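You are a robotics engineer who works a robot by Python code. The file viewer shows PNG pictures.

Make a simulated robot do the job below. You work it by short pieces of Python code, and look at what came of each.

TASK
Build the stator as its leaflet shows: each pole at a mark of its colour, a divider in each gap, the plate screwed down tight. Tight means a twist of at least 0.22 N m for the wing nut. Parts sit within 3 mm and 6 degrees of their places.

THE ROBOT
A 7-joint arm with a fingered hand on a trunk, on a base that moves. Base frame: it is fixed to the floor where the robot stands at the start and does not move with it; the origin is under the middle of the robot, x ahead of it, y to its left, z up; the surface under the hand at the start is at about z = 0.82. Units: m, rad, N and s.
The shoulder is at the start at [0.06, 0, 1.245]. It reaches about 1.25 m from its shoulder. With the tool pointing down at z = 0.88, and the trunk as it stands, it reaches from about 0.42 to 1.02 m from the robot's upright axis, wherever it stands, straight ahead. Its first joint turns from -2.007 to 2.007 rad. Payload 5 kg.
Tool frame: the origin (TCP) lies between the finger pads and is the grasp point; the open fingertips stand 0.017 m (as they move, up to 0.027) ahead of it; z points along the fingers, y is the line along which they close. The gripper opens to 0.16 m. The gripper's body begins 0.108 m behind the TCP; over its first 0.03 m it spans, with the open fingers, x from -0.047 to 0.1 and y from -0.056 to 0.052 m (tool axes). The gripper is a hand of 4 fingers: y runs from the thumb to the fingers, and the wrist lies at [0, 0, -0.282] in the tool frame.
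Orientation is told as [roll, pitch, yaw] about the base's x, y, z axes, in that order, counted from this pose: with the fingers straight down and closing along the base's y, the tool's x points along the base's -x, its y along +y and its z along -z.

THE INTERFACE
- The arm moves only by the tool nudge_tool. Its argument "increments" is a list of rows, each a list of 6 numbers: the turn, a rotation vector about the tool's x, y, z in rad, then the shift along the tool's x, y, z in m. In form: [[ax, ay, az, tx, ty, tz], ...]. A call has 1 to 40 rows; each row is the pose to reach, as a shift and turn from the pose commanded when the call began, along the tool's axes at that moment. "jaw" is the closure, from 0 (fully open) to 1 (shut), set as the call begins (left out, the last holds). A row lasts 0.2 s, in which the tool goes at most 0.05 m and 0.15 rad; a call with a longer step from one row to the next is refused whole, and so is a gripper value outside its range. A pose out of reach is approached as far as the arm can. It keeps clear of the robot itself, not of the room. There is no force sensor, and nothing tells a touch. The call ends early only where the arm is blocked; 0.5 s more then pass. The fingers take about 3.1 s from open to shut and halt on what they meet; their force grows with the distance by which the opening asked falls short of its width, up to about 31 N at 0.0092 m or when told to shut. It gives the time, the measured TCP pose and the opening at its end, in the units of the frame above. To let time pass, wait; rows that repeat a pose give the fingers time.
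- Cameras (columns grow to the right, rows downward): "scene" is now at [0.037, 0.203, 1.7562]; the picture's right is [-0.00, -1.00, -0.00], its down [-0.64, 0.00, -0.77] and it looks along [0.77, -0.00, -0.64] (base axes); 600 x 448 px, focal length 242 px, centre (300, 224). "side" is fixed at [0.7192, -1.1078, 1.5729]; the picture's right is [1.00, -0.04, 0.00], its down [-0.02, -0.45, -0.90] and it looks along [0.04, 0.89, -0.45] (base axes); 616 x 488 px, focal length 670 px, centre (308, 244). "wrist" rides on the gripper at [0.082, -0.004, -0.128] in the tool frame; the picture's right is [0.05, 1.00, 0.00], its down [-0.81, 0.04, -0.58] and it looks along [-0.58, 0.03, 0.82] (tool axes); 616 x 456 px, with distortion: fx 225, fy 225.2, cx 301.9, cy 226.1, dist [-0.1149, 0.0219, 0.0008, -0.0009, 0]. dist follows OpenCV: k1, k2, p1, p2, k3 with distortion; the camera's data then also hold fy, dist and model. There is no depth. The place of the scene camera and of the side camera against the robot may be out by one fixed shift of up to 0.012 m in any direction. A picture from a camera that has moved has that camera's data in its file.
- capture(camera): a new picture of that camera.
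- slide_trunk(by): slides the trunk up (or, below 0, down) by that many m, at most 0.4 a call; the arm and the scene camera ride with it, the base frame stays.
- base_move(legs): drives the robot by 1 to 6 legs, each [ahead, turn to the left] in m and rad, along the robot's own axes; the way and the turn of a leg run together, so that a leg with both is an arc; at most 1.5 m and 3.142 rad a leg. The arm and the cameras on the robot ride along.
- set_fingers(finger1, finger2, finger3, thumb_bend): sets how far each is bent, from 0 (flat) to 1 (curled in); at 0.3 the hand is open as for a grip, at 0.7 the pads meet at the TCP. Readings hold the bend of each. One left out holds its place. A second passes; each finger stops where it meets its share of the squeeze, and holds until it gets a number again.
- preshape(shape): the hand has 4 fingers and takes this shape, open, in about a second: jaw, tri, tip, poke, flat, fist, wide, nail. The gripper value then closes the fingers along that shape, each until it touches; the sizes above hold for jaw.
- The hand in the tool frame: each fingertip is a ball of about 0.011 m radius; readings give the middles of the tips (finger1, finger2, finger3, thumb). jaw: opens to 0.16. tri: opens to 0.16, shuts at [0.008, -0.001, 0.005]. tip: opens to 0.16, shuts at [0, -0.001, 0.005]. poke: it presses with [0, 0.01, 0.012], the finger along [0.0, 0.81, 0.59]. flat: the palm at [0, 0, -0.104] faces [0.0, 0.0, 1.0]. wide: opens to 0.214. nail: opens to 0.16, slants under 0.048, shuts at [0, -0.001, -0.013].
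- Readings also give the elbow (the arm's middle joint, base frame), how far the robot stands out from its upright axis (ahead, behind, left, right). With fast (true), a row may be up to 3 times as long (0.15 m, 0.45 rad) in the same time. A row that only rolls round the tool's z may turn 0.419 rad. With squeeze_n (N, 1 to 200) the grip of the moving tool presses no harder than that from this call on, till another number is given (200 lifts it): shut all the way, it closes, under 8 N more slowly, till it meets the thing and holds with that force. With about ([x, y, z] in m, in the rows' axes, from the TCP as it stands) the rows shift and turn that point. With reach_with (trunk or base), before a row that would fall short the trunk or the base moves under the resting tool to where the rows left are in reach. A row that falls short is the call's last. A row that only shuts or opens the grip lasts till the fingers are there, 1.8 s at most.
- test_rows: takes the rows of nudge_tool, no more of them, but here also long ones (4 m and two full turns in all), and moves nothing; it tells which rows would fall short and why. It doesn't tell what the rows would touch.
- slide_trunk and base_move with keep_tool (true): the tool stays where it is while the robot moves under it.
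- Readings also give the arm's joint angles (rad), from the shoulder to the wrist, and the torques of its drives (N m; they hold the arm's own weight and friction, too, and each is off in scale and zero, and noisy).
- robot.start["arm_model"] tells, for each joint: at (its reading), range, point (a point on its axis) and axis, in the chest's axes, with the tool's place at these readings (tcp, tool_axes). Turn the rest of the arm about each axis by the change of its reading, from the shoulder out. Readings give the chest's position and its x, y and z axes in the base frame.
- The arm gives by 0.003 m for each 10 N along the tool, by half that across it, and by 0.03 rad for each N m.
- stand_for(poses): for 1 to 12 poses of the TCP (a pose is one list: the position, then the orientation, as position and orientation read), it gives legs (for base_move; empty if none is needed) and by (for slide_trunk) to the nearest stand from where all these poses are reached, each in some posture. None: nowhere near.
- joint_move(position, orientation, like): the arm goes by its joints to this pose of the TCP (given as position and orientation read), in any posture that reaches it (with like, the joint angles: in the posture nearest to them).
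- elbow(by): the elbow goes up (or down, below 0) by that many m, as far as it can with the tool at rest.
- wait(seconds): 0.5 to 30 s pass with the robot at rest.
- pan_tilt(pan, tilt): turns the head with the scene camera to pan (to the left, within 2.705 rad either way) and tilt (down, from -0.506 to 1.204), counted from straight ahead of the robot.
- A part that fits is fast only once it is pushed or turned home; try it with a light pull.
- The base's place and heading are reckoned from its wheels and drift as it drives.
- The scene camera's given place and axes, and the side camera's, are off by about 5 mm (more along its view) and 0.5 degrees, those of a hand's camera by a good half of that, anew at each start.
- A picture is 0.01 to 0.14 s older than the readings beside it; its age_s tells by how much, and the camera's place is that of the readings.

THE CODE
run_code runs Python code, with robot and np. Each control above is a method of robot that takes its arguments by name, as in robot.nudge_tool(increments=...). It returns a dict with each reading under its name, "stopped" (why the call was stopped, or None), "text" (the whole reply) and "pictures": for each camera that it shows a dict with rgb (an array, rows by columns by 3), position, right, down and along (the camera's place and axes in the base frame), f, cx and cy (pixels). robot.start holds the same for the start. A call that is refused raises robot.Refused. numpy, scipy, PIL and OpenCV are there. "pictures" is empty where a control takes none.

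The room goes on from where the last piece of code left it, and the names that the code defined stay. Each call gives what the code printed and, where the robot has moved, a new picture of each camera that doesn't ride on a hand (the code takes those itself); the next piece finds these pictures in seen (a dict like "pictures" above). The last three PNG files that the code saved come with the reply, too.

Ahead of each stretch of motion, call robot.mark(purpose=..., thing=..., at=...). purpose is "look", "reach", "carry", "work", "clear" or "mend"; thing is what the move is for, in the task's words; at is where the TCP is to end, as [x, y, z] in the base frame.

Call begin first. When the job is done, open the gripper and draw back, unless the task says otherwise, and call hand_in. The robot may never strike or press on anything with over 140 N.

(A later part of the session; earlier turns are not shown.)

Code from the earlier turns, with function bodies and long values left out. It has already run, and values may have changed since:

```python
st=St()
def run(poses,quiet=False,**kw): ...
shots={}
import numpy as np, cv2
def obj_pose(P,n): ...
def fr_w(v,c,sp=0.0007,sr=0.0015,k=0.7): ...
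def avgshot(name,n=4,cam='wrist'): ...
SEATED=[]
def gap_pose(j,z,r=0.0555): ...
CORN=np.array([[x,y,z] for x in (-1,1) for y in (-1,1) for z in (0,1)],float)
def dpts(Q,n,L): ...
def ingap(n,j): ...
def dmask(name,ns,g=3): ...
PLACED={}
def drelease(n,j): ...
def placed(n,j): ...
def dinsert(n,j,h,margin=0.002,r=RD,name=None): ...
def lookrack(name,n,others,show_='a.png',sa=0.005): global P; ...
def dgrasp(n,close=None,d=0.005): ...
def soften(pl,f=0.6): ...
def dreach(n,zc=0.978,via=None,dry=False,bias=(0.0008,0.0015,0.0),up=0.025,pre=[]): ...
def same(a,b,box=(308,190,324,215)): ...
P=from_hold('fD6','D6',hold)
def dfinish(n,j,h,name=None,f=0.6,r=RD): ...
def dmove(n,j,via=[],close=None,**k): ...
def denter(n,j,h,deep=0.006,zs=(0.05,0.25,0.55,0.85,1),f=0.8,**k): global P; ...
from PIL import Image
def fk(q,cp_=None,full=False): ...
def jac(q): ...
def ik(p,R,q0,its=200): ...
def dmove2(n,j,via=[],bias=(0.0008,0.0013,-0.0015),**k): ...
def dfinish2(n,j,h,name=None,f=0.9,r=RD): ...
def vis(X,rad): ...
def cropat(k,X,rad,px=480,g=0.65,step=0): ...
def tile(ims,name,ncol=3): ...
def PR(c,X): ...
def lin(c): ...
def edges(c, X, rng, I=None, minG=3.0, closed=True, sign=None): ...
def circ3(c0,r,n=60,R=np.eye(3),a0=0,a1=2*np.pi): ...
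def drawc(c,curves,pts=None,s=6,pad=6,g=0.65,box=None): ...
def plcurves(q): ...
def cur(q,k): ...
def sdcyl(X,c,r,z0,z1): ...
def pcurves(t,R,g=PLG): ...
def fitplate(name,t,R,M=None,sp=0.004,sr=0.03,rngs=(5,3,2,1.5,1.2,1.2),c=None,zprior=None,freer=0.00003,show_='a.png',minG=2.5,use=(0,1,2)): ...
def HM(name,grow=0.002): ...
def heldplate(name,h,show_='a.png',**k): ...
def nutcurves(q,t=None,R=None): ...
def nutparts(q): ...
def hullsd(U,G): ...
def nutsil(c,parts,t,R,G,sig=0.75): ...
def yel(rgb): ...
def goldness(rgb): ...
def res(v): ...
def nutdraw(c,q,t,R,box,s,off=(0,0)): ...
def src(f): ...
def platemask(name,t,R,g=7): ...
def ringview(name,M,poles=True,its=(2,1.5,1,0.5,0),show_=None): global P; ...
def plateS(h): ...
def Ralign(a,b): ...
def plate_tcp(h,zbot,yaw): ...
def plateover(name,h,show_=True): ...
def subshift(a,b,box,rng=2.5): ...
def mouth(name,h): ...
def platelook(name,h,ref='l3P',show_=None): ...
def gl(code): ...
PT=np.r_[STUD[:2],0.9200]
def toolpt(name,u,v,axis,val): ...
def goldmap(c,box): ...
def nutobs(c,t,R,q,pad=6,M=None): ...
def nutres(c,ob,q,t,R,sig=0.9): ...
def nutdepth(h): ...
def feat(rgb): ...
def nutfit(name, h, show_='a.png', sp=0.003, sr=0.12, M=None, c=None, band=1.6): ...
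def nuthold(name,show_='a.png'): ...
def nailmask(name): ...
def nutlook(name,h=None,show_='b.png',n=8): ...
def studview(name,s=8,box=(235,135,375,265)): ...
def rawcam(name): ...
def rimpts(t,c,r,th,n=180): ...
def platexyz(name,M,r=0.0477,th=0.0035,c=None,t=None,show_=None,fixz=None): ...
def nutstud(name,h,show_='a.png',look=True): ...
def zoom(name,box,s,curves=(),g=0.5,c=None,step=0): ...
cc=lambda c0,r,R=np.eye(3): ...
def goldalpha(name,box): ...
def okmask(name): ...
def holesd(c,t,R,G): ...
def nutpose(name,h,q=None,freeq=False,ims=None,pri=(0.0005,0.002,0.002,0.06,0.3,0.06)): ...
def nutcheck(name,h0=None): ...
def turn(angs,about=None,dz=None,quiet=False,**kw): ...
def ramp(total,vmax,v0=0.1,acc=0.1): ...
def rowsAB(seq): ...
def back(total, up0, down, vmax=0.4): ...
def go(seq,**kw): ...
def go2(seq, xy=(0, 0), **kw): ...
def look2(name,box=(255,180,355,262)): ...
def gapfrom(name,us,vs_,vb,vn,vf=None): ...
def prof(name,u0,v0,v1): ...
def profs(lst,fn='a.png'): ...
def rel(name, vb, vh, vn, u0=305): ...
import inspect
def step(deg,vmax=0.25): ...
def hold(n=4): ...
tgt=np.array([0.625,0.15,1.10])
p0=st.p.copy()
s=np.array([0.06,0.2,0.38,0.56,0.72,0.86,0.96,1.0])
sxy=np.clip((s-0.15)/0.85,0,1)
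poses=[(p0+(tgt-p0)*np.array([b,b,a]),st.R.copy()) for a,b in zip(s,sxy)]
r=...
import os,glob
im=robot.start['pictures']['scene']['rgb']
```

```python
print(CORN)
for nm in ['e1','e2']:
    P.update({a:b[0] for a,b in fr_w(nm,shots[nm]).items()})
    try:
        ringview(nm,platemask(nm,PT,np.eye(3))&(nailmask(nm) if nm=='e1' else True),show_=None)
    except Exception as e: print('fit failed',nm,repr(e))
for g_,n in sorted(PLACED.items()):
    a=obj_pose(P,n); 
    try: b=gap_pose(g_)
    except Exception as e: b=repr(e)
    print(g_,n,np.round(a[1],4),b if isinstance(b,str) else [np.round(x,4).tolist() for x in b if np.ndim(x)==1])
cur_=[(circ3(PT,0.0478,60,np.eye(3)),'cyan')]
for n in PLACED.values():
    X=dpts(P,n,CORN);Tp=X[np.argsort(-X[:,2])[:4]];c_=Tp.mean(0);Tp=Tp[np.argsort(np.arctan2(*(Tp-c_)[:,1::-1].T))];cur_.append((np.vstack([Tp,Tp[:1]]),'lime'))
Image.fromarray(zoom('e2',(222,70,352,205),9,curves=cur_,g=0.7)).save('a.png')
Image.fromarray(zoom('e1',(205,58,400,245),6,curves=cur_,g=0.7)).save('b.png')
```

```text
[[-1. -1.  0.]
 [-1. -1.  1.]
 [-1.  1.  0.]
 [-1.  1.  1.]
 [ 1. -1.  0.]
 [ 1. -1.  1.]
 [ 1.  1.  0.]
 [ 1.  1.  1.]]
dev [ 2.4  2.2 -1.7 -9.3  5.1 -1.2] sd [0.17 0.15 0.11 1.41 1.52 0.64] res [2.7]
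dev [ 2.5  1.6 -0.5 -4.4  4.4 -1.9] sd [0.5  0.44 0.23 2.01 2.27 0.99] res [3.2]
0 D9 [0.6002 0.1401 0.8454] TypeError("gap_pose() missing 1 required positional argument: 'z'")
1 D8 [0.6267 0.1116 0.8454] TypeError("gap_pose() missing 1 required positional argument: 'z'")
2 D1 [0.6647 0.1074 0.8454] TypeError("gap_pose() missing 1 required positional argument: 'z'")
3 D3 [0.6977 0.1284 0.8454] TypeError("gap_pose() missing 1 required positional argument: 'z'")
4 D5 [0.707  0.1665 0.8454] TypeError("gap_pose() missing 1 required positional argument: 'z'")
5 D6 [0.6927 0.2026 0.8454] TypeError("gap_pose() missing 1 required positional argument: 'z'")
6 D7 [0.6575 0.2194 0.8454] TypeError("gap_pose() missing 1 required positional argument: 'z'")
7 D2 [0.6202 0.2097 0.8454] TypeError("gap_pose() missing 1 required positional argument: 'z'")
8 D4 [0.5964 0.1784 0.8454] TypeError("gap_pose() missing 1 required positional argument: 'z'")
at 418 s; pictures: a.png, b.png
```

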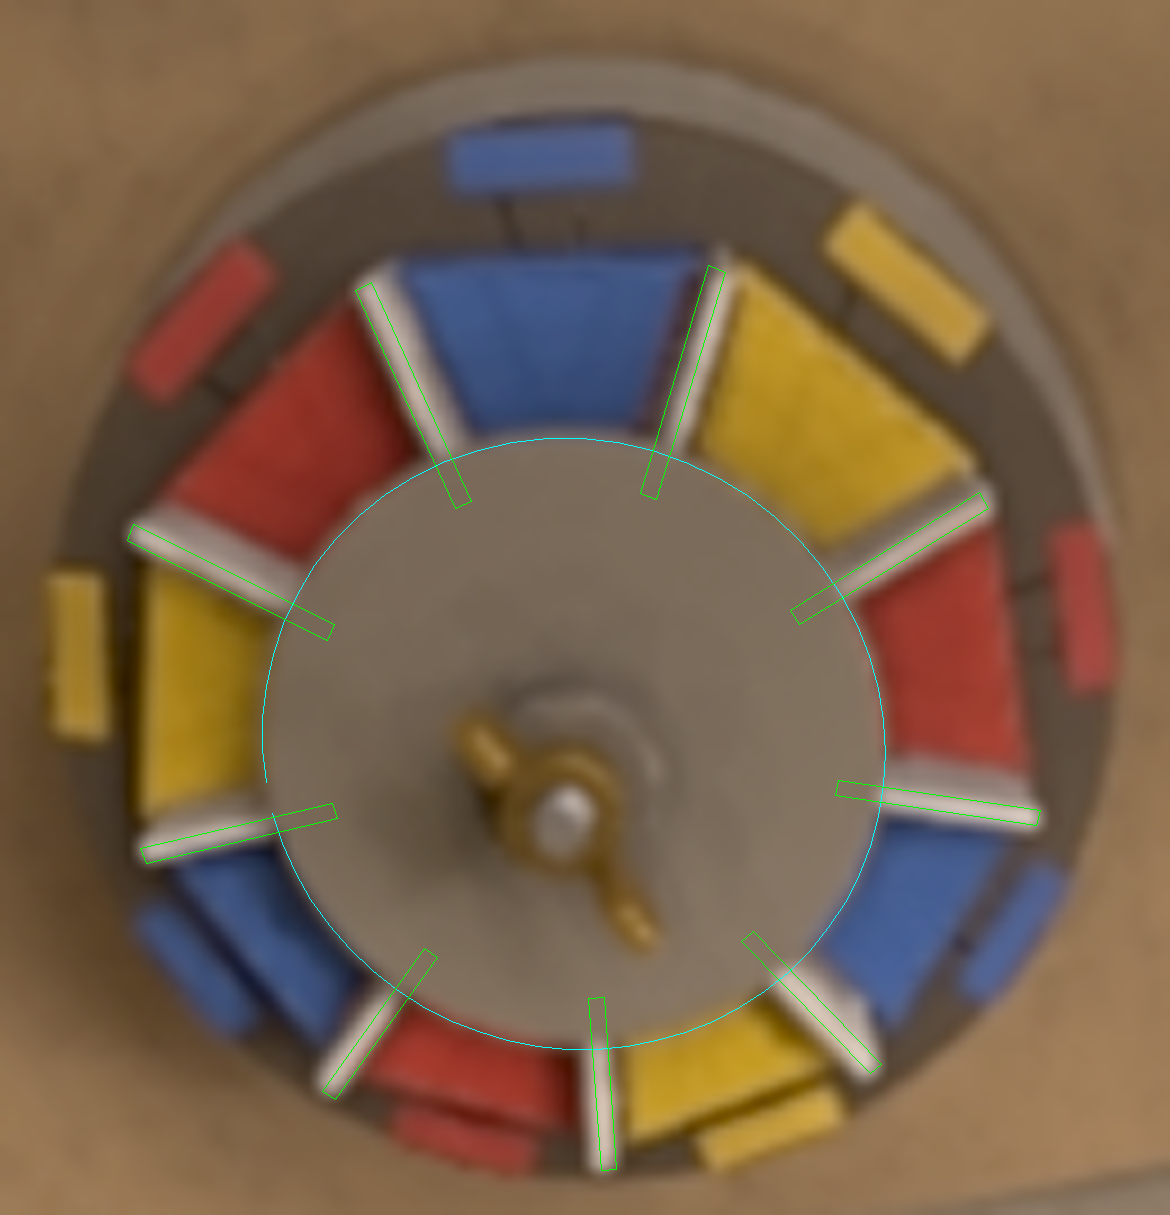

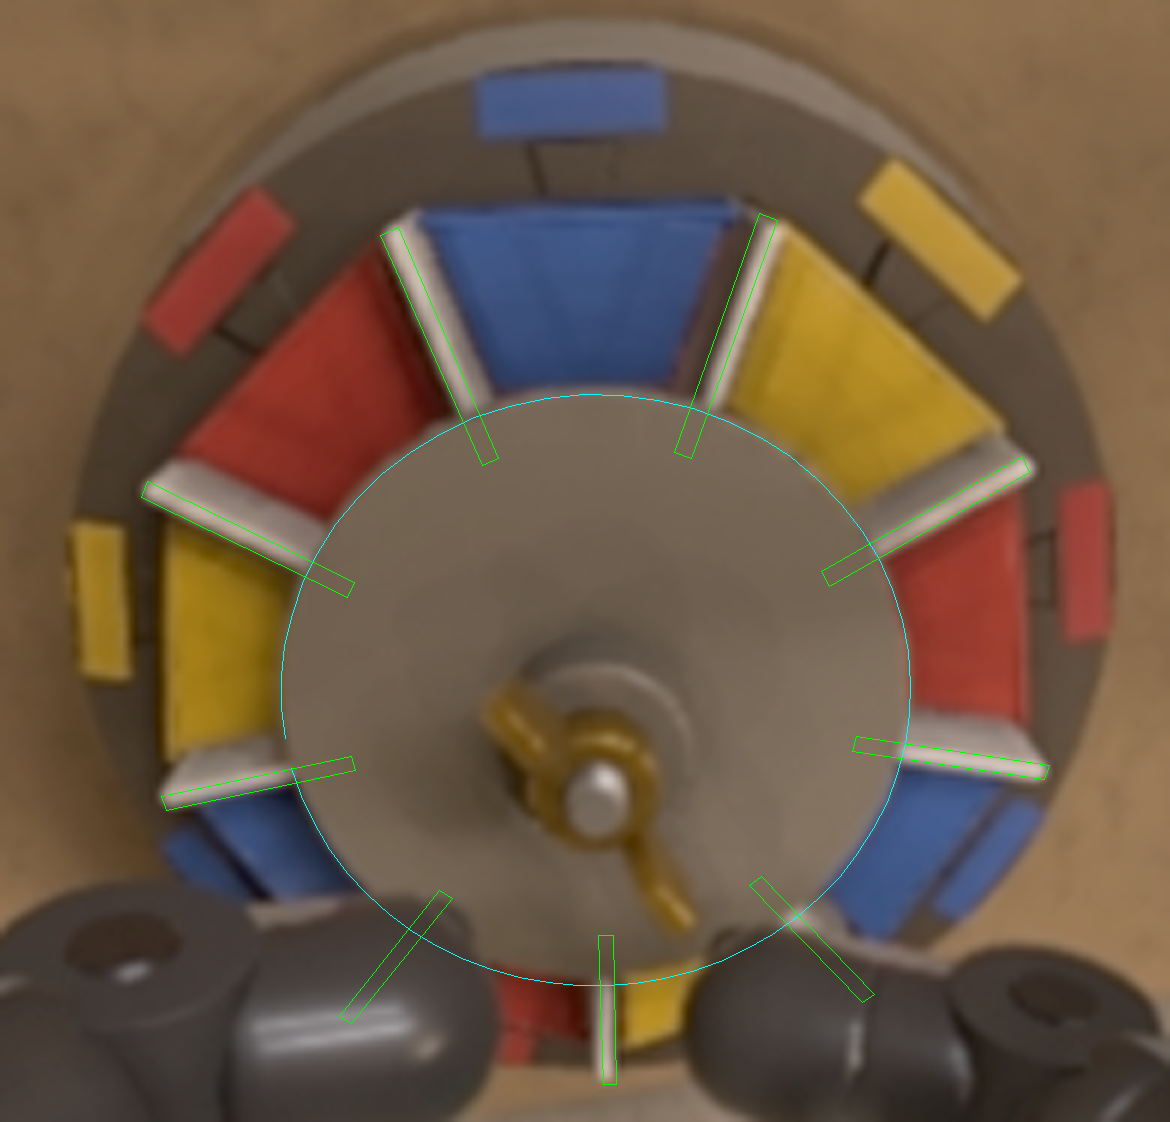

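Request:
hand_in()

```text
Handed in.
```

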